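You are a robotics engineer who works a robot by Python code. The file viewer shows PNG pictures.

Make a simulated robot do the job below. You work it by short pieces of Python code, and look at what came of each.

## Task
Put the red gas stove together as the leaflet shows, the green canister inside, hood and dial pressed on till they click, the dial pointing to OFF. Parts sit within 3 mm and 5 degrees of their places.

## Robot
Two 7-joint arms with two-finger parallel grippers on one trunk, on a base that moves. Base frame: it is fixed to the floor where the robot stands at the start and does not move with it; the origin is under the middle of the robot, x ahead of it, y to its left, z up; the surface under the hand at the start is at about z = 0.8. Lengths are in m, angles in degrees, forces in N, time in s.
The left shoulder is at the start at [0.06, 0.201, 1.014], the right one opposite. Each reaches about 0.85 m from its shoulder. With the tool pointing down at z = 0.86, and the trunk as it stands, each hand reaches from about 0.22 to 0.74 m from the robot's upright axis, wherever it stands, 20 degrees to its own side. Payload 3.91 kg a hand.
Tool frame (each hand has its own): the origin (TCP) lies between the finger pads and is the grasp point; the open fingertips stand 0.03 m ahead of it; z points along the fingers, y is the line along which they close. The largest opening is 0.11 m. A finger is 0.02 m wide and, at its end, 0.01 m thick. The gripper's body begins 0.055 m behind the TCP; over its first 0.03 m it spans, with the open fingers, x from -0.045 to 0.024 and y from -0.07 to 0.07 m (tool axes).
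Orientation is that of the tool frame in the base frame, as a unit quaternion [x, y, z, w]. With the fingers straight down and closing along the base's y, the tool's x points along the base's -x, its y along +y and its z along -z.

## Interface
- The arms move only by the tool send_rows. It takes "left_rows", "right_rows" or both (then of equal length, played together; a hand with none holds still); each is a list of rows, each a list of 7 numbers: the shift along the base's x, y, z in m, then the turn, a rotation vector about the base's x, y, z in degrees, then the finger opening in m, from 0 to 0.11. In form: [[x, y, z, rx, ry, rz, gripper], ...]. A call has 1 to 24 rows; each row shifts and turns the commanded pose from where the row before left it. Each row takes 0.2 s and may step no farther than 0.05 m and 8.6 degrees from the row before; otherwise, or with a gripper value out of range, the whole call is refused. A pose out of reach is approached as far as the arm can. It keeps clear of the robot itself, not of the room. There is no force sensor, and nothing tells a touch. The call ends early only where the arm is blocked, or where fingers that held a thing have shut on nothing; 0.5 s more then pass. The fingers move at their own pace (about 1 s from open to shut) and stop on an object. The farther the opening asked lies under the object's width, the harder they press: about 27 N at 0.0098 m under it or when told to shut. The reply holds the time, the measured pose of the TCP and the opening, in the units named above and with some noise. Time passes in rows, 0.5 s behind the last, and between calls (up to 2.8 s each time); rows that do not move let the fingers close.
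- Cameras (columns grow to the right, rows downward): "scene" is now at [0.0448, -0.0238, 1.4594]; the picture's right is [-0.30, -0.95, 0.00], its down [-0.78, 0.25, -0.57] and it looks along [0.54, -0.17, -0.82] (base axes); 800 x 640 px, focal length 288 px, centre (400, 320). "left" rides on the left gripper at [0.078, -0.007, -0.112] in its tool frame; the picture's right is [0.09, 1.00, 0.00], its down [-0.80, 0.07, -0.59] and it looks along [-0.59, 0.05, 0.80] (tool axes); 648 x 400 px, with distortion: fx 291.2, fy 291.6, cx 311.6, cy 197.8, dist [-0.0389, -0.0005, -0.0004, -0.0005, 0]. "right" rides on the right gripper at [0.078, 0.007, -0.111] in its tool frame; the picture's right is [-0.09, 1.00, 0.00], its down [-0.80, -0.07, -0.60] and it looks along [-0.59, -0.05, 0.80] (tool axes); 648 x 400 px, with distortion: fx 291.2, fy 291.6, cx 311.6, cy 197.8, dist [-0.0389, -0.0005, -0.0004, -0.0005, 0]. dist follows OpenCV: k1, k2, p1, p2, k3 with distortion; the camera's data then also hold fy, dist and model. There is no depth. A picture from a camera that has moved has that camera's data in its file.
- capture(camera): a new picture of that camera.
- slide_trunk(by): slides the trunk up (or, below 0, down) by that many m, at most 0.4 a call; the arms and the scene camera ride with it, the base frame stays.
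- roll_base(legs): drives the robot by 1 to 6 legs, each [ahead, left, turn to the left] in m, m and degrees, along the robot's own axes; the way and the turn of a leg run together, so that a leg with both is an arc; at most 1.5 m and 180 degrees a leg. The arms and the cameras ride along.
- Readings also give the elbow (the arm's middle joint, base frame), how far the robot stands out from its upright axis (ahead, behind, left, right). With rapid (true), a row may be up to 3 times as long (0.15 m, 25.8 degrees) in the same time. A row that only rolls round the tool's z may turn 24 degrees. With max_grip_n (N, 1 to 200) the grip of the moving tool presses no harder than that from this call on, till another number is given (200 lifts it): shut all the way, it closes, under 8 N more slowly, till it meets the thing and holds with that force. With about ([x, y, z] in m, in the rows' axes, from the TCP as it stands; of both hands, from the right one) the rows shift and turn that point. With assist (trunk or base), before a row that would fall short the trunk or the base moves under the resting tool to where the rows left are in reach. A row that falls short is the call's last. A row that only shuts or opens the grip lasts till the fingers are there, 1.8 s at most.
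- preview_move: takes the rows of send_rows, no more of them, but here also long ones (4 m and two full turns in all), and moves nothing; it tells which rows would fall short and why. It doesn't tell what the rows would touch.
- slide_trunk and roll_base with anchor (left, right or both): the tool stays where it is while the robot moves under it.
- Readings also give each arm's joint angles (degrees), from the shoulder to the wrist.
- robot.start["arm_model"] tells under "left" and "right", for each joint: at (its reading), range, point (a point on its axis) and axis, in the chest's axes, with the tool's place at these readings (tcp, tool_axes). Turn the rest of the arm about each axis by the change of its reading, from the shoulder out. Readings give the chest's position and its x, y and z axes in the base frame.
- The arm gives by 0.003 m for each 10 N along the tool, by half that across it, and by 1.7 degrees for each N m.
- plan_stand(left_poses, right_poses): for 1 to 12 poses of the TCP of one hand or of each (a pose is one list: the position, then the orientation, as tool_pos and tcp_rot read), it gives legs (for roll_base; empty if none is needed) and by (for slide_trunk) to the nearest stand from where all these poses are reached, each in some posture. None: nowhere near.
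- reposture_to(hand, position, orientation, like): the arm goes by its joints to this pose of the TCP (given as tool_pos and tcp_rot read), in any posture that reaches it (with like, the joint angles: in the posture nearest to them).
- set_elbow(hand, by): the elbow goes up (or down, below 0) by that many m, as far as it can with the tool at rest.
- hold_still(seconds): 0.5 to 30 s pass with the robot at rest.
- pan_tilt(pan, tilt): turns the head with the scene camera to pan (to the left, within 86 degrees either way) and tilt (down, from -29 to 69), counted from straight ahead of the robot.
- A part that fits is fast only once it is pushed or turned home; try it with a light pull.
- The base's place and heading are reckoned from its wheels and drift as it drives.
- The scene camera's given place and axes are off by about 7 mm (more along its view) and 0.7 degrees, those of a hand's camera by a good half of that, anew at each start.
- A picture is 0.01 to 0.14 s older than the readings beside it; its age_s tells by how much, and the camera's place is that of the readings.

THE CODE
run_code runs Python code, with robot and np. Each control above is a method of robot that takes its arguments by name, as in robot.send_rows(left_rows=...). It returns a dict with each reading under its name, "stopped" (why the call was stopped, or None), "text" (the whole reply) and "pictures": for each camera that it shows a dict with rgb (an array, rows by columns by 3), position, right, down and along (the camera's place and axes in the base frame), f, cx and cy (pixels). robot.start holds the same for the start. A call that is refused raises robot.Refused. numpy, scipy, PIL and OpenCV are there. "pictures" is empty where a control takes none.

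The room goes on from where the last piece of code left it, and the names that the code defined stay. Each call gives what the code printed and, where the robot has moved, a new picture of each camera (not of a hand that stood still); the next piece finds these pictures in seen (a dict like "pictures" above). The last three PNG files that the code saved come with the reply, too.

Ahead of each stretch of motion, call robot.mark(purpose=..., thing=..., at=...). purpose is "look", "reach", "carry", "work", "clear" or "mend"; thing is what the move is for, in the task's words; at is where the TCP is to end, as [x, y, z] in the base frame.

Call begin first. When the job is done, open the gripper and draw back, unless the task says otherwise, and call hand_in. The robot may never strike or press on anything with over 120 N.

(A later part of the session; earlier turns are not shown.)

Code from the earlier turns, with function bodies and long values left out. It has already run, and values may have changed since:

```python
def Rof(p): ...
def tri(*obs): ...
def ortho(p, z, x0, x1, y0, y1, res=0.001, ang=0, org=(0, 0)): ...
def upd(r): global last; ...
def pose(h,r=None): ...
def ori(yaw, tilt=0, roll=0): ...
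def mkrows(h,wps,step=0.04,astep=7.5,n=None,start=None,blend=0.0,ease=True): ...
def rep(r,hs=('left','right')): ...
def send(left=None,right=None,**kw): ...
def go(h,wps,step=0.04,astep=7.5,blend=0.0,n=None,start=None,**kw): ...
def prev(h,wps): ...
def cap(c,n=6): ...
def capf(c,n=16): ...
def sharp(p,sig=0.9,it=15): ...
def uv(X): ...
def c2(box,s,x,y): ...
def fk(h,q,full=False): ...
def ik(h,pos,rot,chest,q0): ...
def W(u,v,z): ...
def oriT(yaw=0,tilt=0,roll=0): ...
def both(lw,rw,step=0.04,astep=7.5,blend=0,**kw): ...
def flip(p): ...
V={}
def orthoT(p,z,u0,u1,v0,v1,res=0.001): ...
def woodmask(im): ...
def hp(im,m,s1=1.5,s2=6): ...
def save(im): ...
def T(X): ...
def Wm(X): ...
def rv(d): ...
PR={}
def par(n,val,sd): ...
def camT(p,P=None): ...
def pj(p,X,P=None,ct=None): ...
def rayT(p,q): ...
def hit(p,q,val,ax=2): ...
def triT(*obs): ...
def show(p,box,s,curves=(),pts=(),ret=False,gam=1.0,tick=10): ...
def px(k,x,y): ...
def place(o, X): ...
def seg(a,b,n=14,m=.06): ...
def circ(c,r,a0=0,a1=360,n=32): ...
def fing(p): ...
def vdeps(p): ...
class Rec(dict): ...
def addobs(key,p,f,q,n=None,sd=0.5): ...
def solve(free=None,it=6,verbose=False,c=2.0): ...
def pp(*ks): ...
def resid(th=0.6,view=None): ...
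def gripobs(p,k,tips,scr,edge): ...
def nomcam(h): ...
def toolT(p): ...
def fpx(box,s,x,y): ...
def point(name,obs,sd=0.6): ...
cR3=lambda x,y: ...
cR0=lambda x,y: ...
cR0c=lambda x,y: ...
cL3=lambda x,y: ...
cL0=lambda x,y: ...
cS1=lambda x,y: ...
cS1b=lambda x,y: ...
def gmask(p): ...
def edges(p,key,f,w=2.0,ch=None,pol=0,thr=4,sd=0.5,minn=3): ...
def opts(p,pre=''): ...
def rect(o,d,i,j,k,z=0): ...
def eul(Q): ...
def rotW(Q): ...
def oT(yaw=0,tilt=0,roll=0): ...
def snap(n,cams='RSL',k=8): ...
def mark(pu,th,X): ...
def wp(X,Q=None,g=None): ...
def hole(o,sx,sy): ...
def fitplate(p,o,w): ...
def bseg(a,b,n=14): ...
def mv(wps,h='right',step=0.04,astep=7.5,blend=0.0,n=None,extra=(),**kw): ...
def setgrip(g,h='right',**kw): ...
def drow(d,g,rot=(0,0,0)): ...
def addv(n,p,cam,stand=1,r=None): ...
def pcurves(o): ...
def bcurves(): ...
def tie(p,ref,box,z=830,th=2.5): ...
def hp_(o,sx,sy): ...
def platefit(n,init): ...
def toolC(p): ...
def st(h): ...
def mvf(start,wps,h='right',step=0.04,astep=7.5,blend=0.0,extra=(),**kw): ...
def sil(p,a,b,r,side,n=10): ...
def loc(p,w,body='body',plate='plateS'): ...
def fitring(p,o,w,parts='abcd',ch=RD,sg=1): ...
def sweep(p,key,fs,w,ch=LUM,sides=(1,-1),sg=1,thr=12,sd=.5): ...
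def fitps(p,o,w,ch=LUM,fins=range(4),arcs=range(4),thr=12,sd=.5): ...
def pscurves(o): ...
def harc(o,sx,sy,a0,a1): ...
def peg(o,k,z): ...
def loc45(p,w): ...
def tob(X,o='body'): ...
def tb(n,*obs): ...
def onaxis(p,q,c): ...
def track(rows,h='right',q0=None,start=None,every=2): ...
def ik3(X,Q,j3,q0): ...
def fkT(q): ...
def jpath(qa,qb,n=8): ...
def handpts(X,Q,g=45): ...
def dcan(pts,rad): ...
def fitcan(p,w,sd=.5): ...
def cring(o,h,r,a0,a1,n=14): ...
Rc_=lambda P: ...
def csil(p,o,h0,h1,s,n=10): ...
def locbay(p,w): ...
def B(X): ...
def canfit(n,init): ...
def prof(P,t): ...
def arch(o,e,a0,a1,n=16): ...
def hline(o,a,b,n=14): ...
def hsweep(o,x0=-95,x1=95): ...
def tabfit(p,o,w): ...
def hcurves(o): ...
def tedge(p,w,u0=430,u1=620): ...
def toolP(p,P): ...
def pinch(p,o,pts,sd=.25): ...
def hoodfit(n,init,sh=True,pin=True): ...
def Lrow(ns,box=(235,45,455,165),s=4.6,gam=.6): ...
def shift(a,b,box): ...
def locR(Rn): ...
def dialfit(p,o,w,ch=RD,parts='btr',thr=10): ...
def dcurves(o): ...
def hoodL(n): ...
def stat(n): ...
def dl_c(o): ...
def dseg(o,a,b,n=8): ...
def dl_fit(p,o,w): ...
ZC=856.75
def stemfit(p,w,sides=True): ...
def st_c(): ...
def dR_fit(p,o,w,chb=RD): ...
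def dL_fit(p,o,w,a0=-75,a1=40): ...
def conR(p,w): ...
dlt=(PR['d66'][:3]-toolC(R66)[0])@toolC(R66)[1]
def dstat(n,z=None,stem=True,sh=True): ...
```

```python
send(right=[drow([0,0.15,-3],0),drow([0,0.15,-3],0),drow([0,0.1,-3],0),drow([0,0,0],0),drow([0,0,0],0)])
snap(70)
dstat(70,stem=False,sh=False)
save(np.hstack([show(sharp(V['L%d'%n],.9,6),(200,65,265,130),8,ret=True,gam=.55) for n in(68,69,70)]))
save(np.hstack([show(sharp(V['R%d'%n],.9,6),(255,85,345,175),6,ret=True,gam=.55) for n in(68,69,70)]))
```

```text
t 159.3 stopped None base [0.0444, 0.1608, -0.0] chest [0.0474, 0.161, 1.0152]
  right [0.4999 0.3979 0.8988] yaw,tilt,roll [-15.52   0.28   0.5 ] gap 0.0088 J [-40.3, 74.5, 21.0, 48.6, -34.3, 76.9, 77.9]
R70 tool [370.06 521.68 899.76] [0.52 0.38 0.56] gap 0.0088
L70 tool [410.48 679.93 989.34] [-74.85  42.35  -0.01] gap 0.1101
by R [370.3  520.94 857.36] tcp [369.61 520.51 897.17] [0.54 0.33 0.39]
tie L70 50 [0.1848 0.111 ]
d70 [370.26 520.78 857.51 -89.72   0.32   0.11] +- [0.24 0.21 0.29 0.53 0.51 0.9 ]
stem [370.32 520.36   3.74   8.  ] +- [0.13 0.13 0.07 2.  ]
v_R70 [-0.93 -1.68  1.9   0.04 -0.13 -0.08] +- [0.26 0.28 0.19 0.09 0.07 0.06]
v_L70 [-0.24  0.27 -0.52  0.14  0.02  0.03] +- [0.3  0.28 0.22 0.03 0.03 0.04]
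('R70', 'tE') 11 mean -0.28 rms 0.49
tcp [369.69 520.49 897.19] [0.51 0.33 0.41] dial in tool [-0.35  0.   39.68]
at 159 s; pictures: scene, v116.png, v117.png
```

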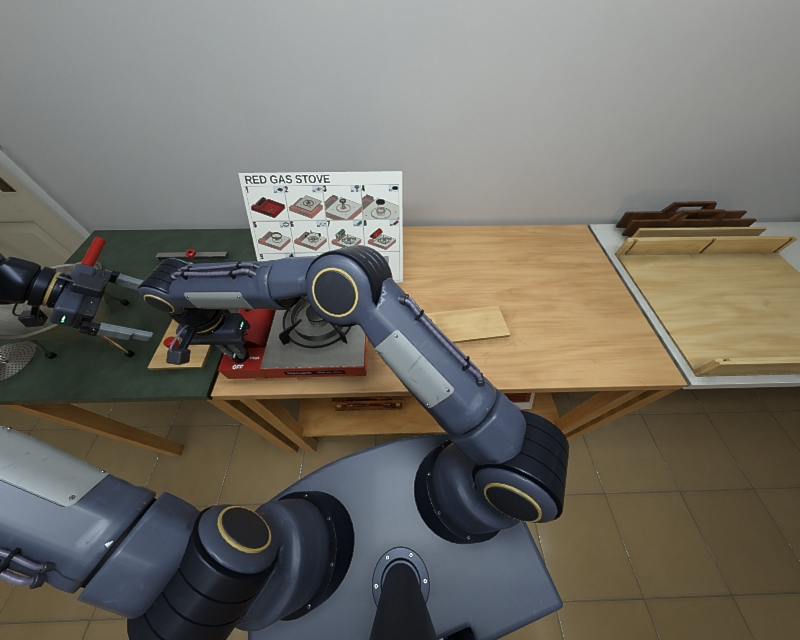

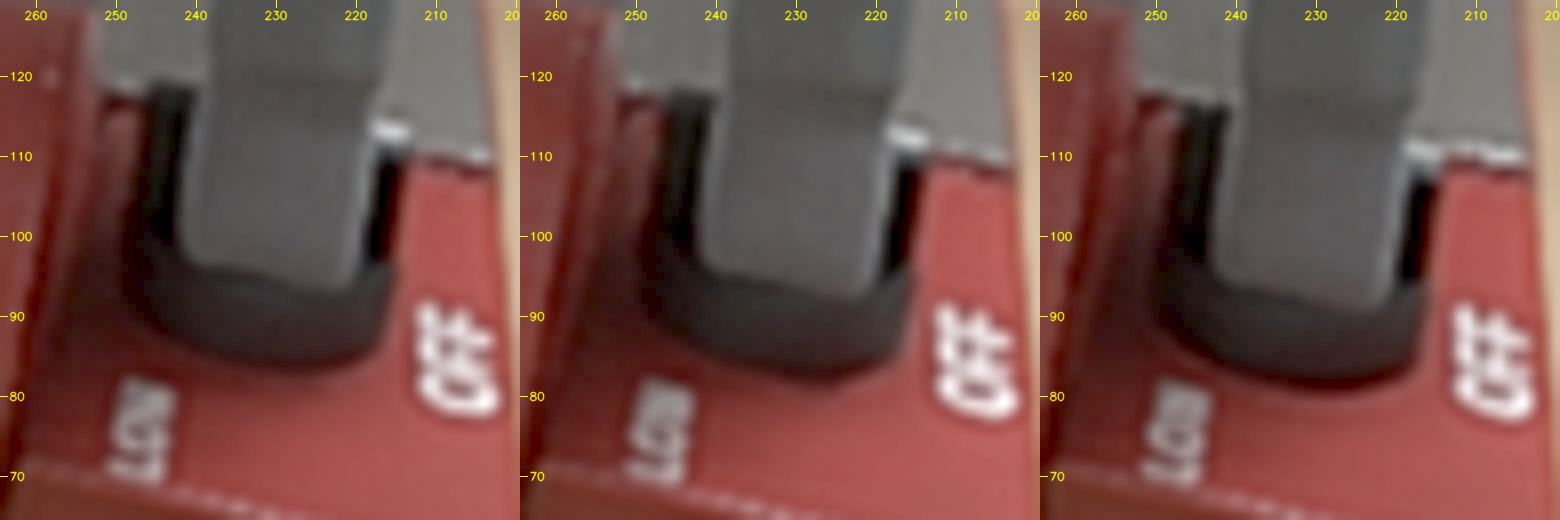

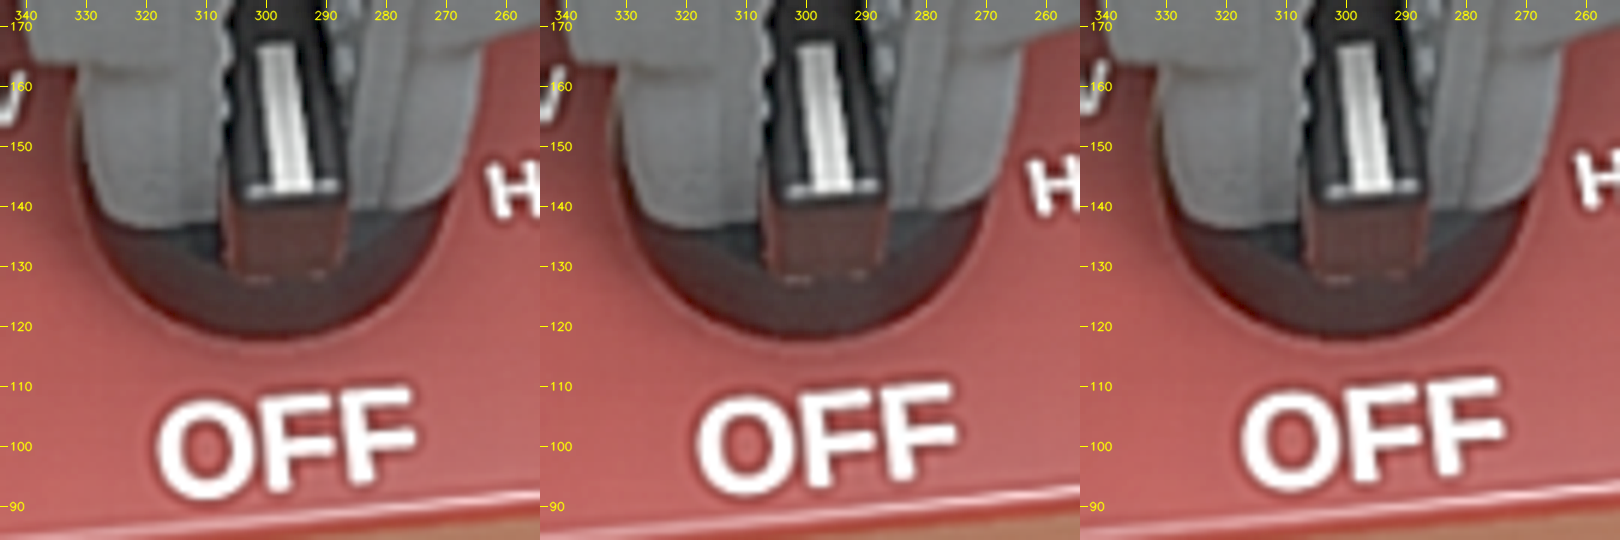

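```python
send(right=[drow([0,0,4.7],0),drow([0,0,4.7],0),drow([0,0,0],0)])
snap(71)
dstat(71,stem=False,sh=False)
```

```text
t 160.1 stopped None base [0.0445, 0.1609, -0.0] chest [0.0492, 0.1614, 1.0127]
  right [0.5    0.3981 0.8988] yaw,tilt,roll [-15.63   0.32   0.16] gap 0.0088 J [-40.5, 74.4, 20.9, 48.6, -34.2, 77.2, 77.9]
R71 tool [370.3  521.33 899.37] [0.57 0.36 0.25] gap 0.0088
L71 tool [410.96 680.37 989.46] [-74.82  42.36  -0.06] gap 0.1101
by R [370.35 520.88 857.18] tcp [369.67 520.65 896.99] [0.59 0.3  0.1 ]
tie L71 55 [-0.1161  0.2088]
d71 [370.22 520.79 857.65 -89.71   0.2    0.05] +- [0.24 0.21 0.28 0.53 0.5  0.9 ]
stem [370.32 520.36   3.74   8.  ] +- [0.13 0.13 0.07 2.  ]
v_R71 [-0.47 -1.71  1.6   0.04 -0.12 -0.07] +- [0.26 0.28 0.19 0.09 0.07 0.06]
v_L71 [-0.5   0.2  -0.47  0.15  0.06  0.05] +- [0.27 0.26 0.2  0.03 0.03 0.04]
('R71', 'tE') 11 mean -0.23 rms 0.39
tcp [369.75 520.63 897.01] [0.56 0.31 0.12] dial in tool [-0.26  0.07 39.37]
at 160 s; pictures: scene
```

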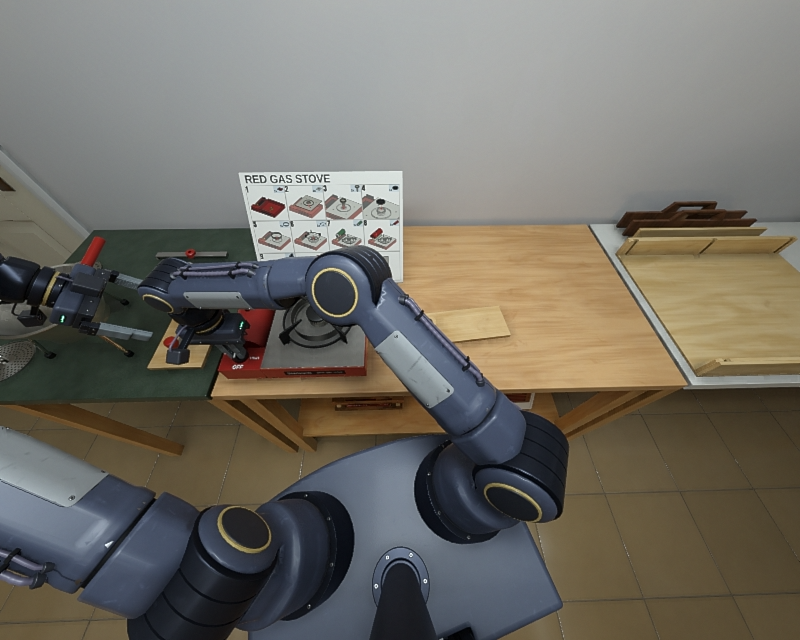

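```python
send(right=[drow([0,0,1.6],0),drow([0,0,0],0),drow([0,0,0],0),drow([0,0,0],0)])
snap(72)
dstat(72,stem=False,sh=False)
```

```text
t 161.0 stopped None base [0.0445, 0.1609, -0.0] chest [0.0497, 0.1615, 1.0129]
  right [0.5    0.3981 0.8988] yaw,tilt,roll [-15.63   0.21   0.14] gap 0.0088 J [-40.5, 74.3, 20.9, 48.7, -34.1, 77.2, 77.9]
R72 tool [370.33 521.22 899.4 ] [0.56 0.31 0.24] gap 0.0088
L72 tool [411.06 680.4  989.48] [-74.82  42.37  -0.05] gap 0.1101
by R [370.33 520.87 857.2 ] tcp [369.69 520.65 897.01] [0.57 0.26 0.1 ]
tie L72 55 [-0.194  0.067]
d72 [370.24 520.78 857.62 -89.72   0.22   0.1 ] +- [0.24 0.21 0.29 0.53 0.5  0.9 ]
stem [370.32 520.36   3.74   8.  ] +- [0.13 0.13 0.07 2.  ]
v_R72 [-0.37 -1.73  1.6   0.04 -0.12 -0.06] +- [0.26 0.28 0.19 0.09 0.07 0.06]
v_L72 [-0.41  0.19 -0.43  0.14  0.06  0.04] +- [0.28 0.27 0.21 0.03 0.03 0.04]
('R72', 'tE') 11 mean -0.24 rms 0.42
tcp [369.77 520.63 897.04] [0.54 0.26 0.12] dial in tool [-0.29  0.07 39.42]
at 161 s; pictures: scene
```

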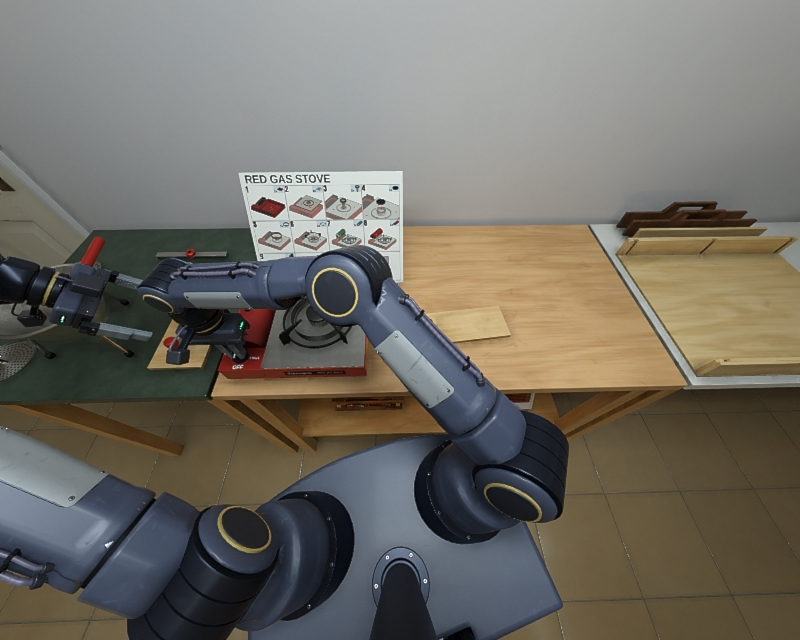

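```python
mark('clear','dial',[369.8,520.5,897.5])
send(right=[drow([0,0,-0.8],0),drow([0,0,0],0.03)])
snap(73)
for w in(5,3,2): conR(R73,w);solve(['v_R73'],it=3)
print(toolC(R73)[0],eul(toolC(R73)[1]))
save(np.hstack([show(sharp(V['L%d'%n],.9,6),(200,65,265,130),8,ret=True,gam=.55) for n in(69,72,73)]))
save(np.hstack([show(sharp(V['R%d'%n],.9,6),(255,85,345,205),6,ret=True,gam=.55) for n in(69,72,73)]))
```

```text
t 162.0 stopped None base [0.0444, 0.1608, -0.0] chest [0.0493, 0.1611, 1.013]
  right [0.5004 0.396  0.8991] yaw,tilt,roll [-15.63   0.21   0.14] gap 0.0297 J [-40.4, 74.4, 20.9, 48.6, -34.1, 77.4, 77.8]
R73 tool [370.36 520.16 899.45] [0.49 0.27 0.15] gap 0.0297
L73 tool [410.97 680.27 989.27] [-74.83  42.36  -0.06] gap 0.1101
[369.9273 519.6627 897.6042] [0.54 0.24 0.02]
at 162 s; pictures: scene, right, v118.png, v119.png
```

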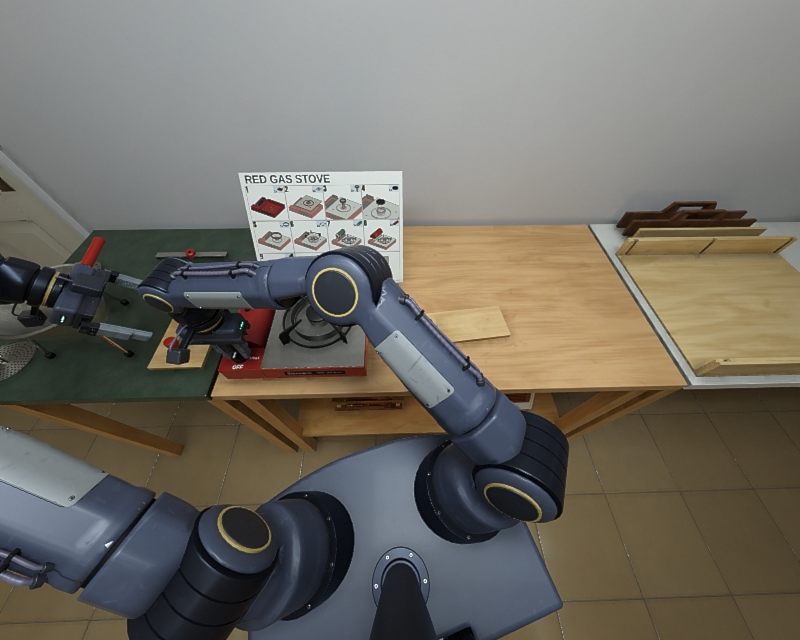

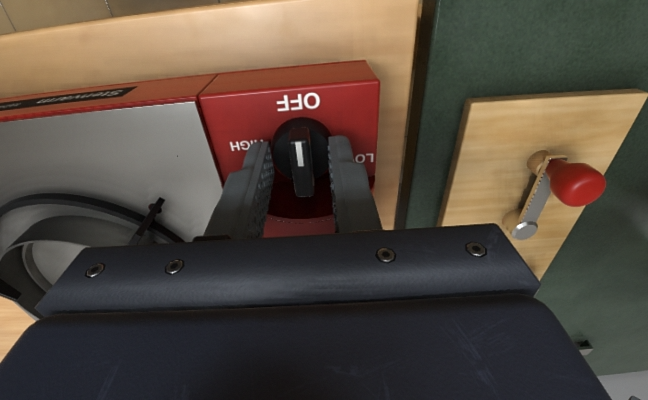

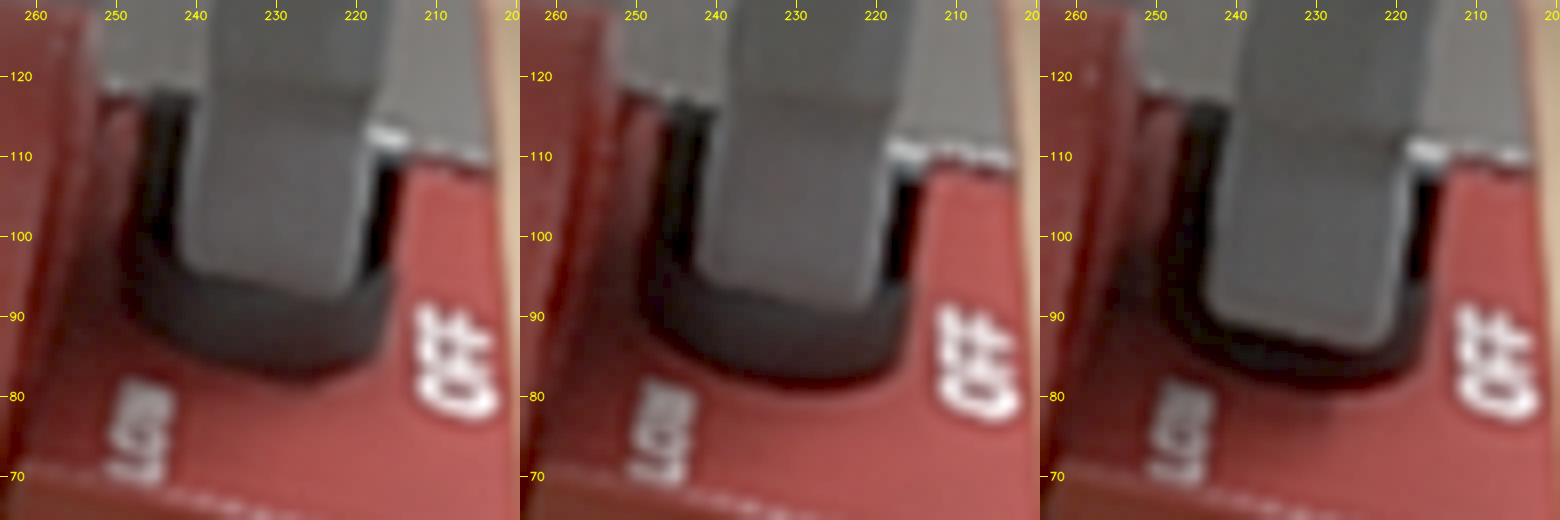

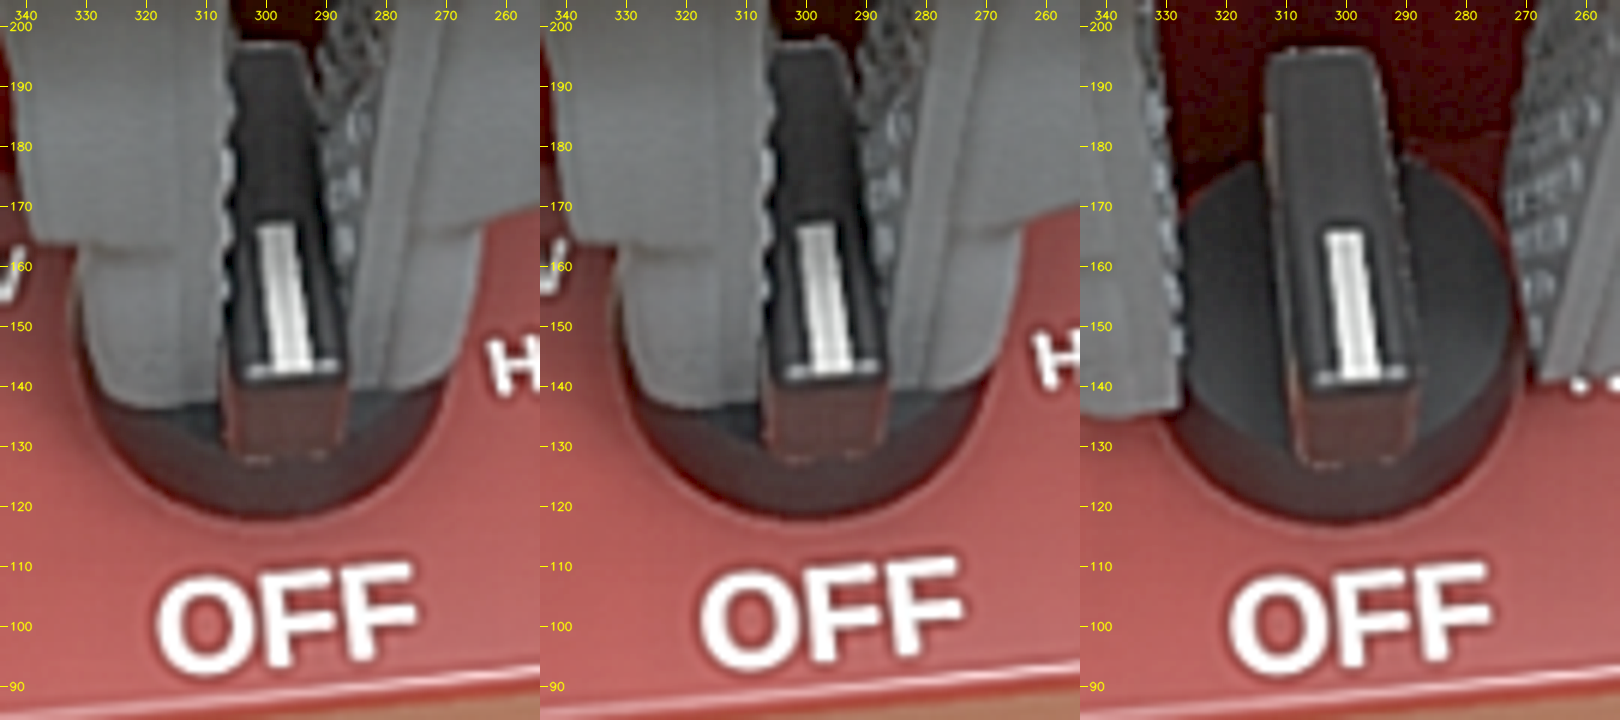

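```python
wps=[wp([368,518,945],oT(.5,0),0.03),wp([350,400,1000],oT(12,0),0.08),wp([345,150,1020],oT(45,0),0.08)]
txt=prev('right',wps)
if 'every row' in txt:
    mark('clear','dial',[345,150,1020])
    mv(wps,step=0.04,astep=7.5,blend=0.6)
    snap(74);hoodL(74)
    Lrow([49,74])
    save(np.hstack([show(sharp(V['L%d'%n],.9,6),(200,65,265,130),8,ret=True,gam=.55) for n in(69,72,74)]))
    show(S74,(200,160,420,400),5)
```

```text
every row is in reach
t 164.9 stopped None base [0.0445, 0.1609, -0.0] chest [0.0487, 0.1615, 1.0148]
  right [0.3734 0.0489 1.0206] yaw,tilt,roll [28.96  0.06  0.22] gap 0.0796 J [-0.1, 8.9, 33.5, 114.8, -22.5, 70.8, 14.8]
R74 tool [ 344.31  151.63 1020.49] [44.98  0.01  0.24] gap 0.0796
L74 tool [410.96 680.06 989.35] [-74.81  42.35  -0.06] gap 0.1101
tie L74 40 [-0.0604  0.1657]
74 [ 29.69 169.   837.76] 0.15 body bottom edge resid 0.82
at 165 s; pictures: scene, right, v120.png, v121.png, v122.png
```

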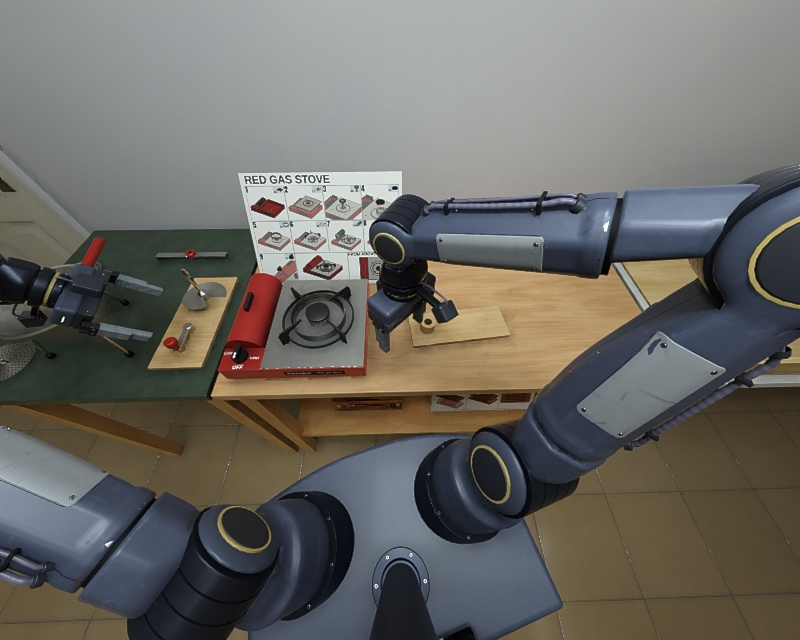

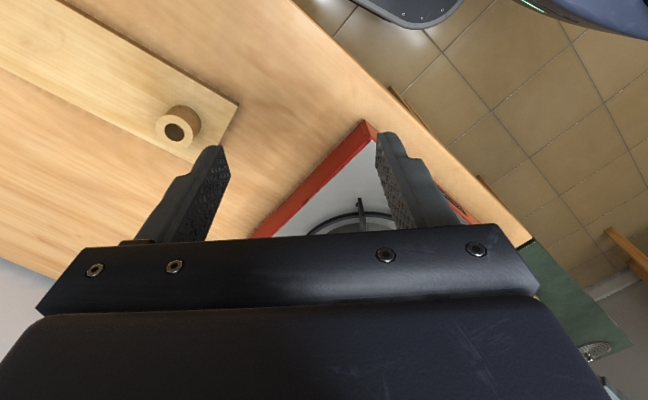

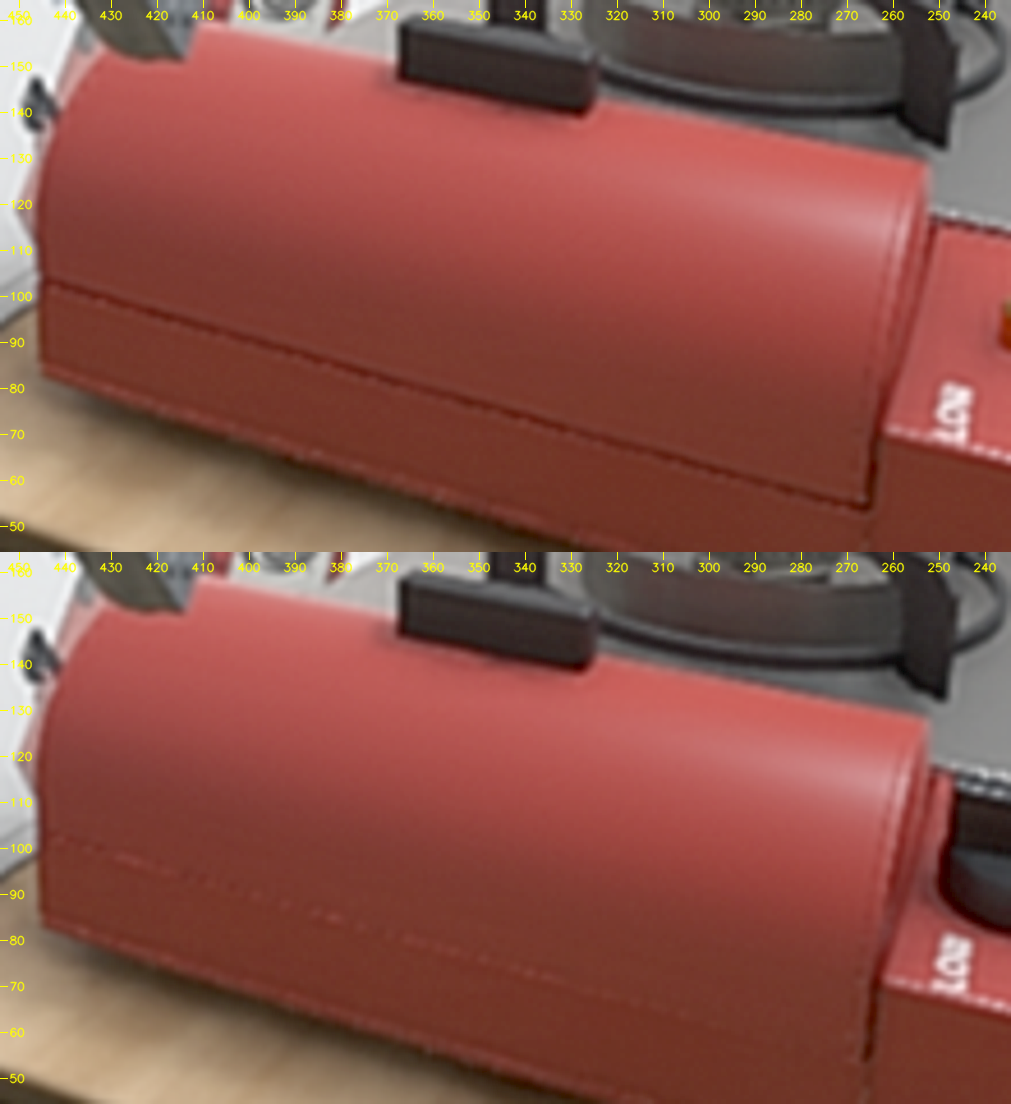

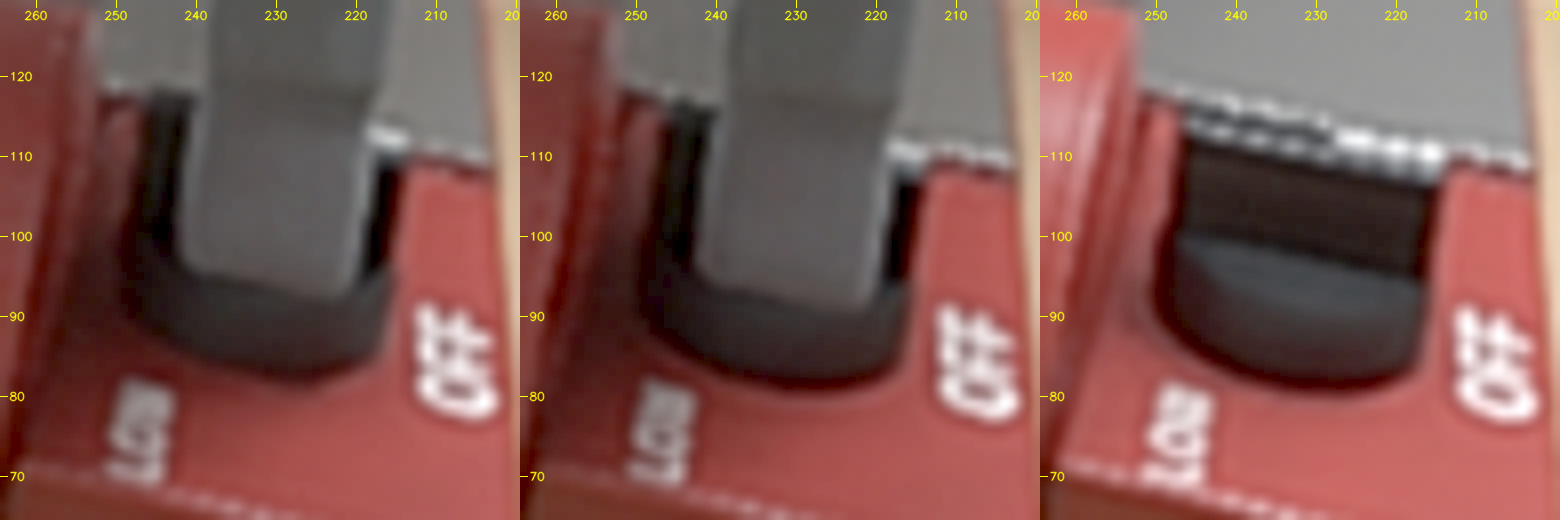

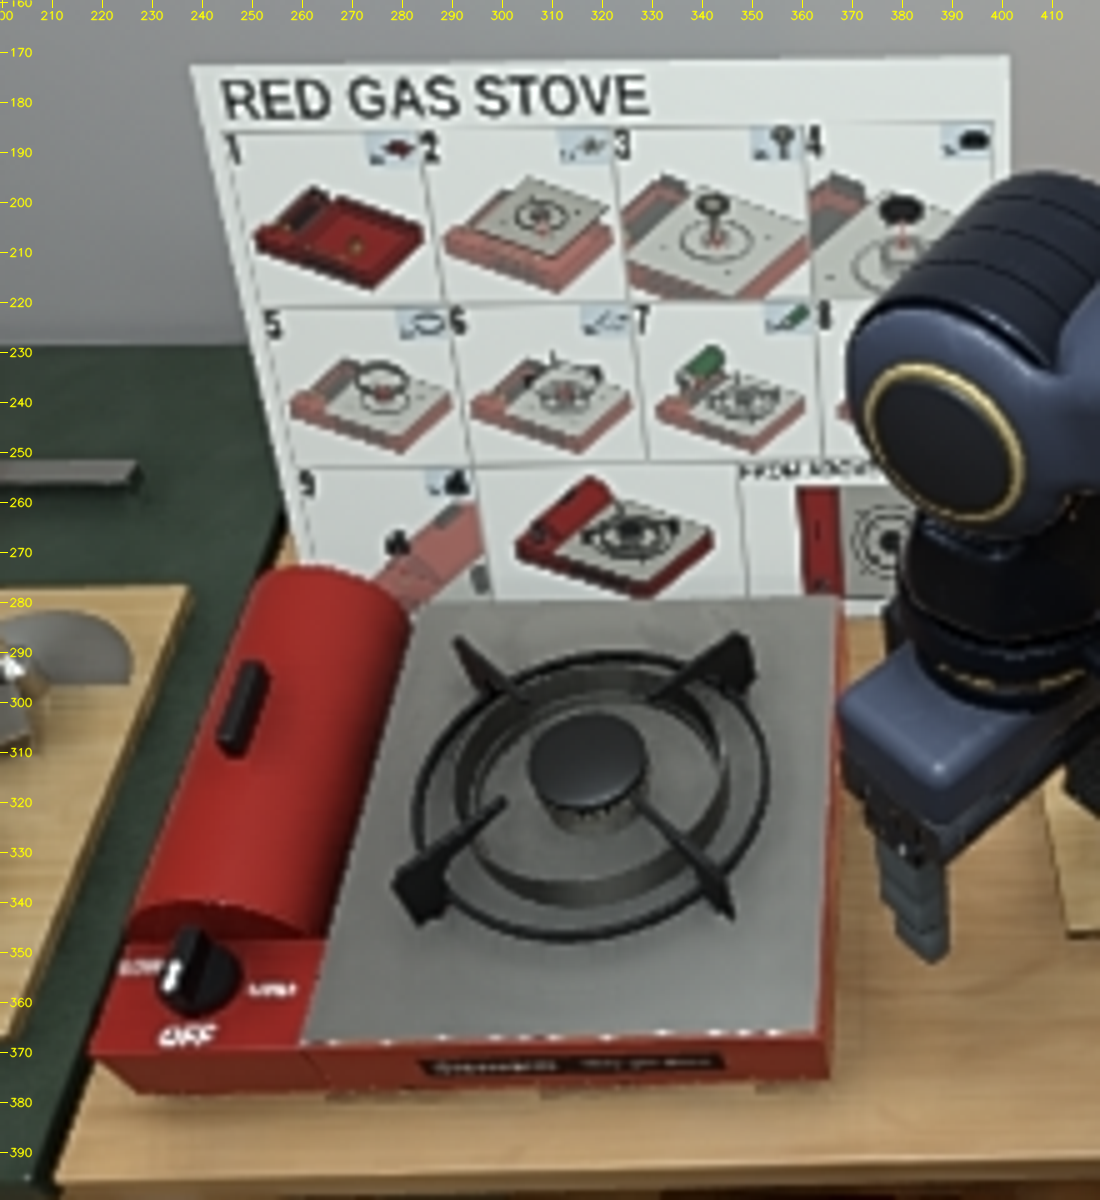

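```python
par('dF',list(PR['d72'][:3])+[-89.6,0,0],[3,3,3,6,2,2]);tie(L74,L64,(190,5,520,200))
for w in(3,2,1.5):
    dR_fit(R73,'dF',w);dL_fit(L74,'dF',w,-80,80);conR(R73,w)
    solve(['dF','v_R73','v_L74'],it=4)
pp('dF','d70','d69','stem');print('pointer vs body front',PR['dF'][3]+90-PR['body'][3])
a=hit(R73,(297.5,101.5),ZC);print('OFF centre',tob(a),'dial',tob(PR['dF'][:3]))
m0=hit(R73,(300.5,165.5),882.5);m1=hit(R73,(297.7,141.5),882.5);d=m1-m0;e=a-PR['dF'][:3]
print('mark dir',np.degrees(np.arctan2(-d[1],-d[0])),'OFF dir',np.degrees(np.arctan2(-e[1],-e[0])))
t,Q=toolT(L74);print('left tips',[np.round(tob(t+Q@np.array([0,s*55,30.])),0) for s in(1,-1)])
Ss=sorted([int(k[1:]) for k in V if k[0]=='S' and k[1:].isdigit()]);print([(n,np.round(camT(V['S%d'%n])[0]).tolist()) for n in Ss[:12]])
first=[n for n in Ss if np.linalg.norm(camT(V['S%d'%n])[0]-camT(S74)[0])<6 and np.abs(camT(V['S%d'%n])[1]-camT(S74)[1]).max()<.02][0];print(first)
save(np.vstack([show(V['S%d'%n],(0,150,800,450),1.8,ret=True) for n in(first,74)]))
save(np.ascontiguousarray(robot.start['pictures']['scene']['rgb']))
```

```text
tie L74 71 [0.0788 0.0254]
dF [370.46 520.75 857.35 -89.74   0.25  -0.72] +- [0.21 0.24 0.26 1.11 0.64 0.56]
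d70 [370.26 520.78 857.51 -89.72   0.32   0.11] +- [0.24 0.21 0.29 0.53 0.51 0.9 ]
d69 [370.44 520.37 858.64 -89.59   0.48  -0.24] +- [0.24 0.21 0.3  0.53 0.5  0.9 ]
stem [370.32 520.36   3.74   8.  ] +- [0.13 0.13 0.07 2.  ]
pointer vs body front -0.1789852234671515
OFF centre [-127.3496  168.8748  856.75  ] dial [-101.3553  168.863   857.3494]
mark dir 0.2179263476259225 OFF dir 0.40849920558219216
left tips [array([ -1., 322., 967.]), array([-108.,  294.,  967.])]
[(1, [50.0, -3.0, 1455.0]), (2, [50.0, 162.0, 1454.0]), (3, [51.0, 161.0, 1454.0]), (4, [51.0, 162.0, 1454.0]), (7, [51.0, 163.0, 1454.0]), (8, [51.0, 163.0, 1454.0]), (9, [50.0, 162.0, 1454.0]), (11, [51.0, 163.0, 1454.0]), (12, [50.0, 163.0, 1454.0]), (14, [51.0, 162.0, 1454.0]), (16, [51.0, 163.0, 1454.0]), (17, [50.0, 163.0, 1454.0])]
2
at 165 s; pictures: v123.png, v124.png
```

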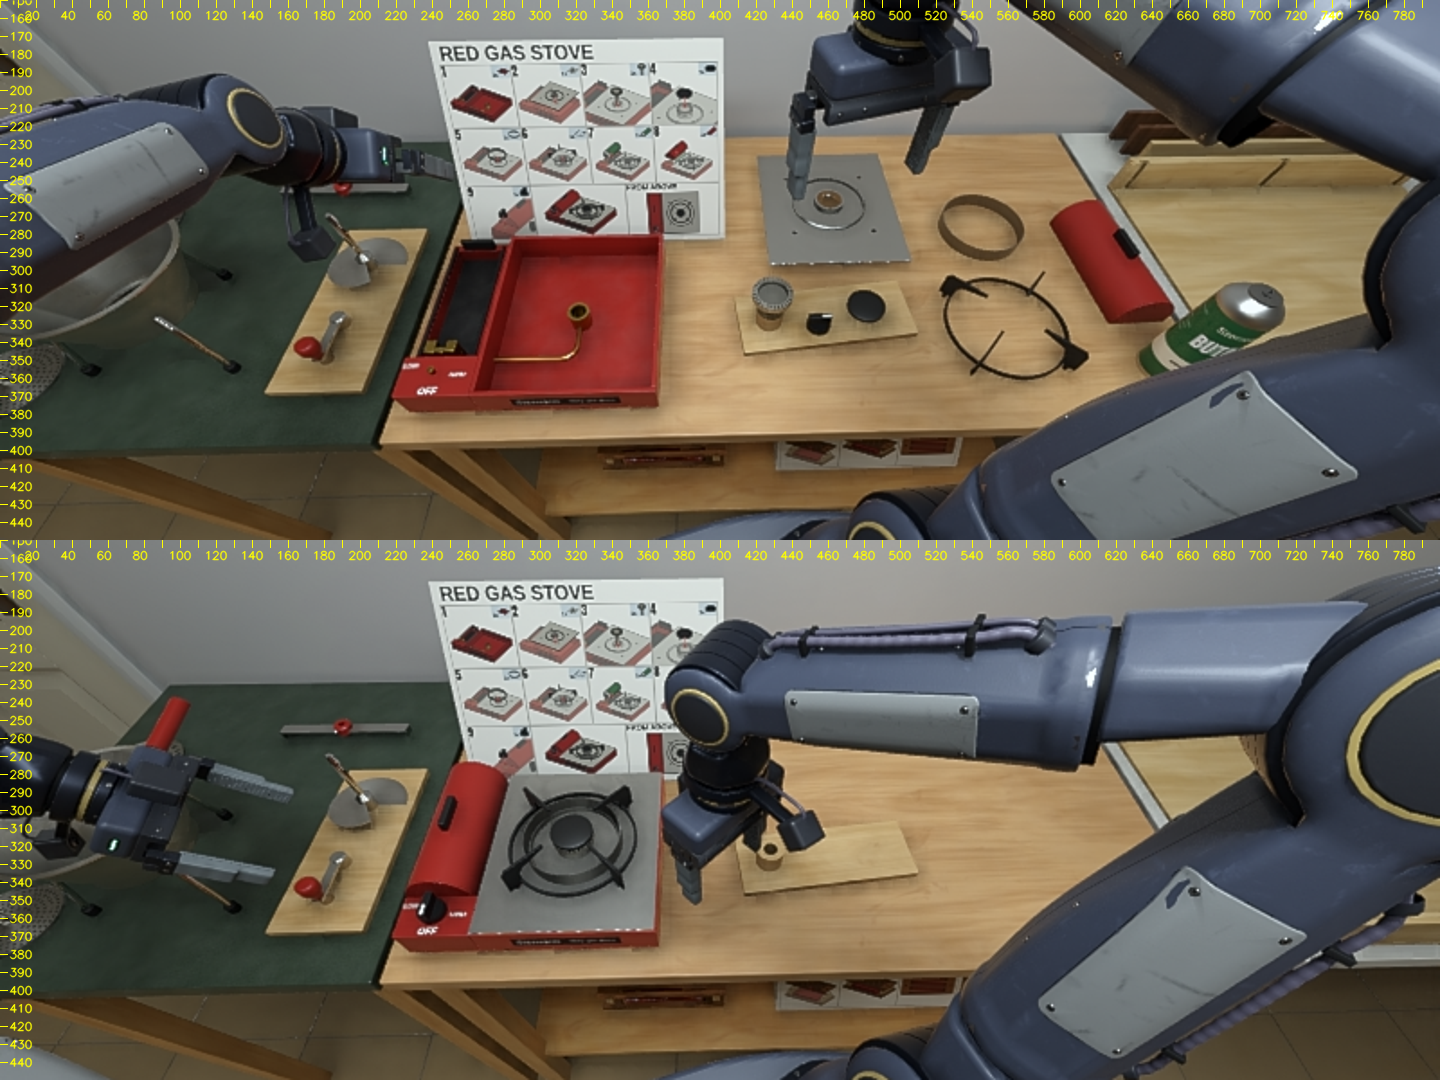

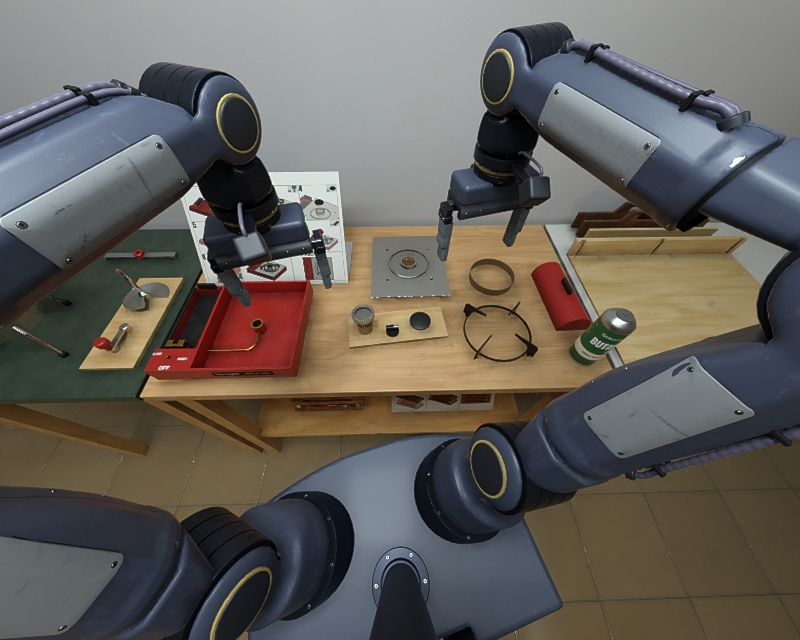

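Request:
hand_in()

```text
Handed in.
```

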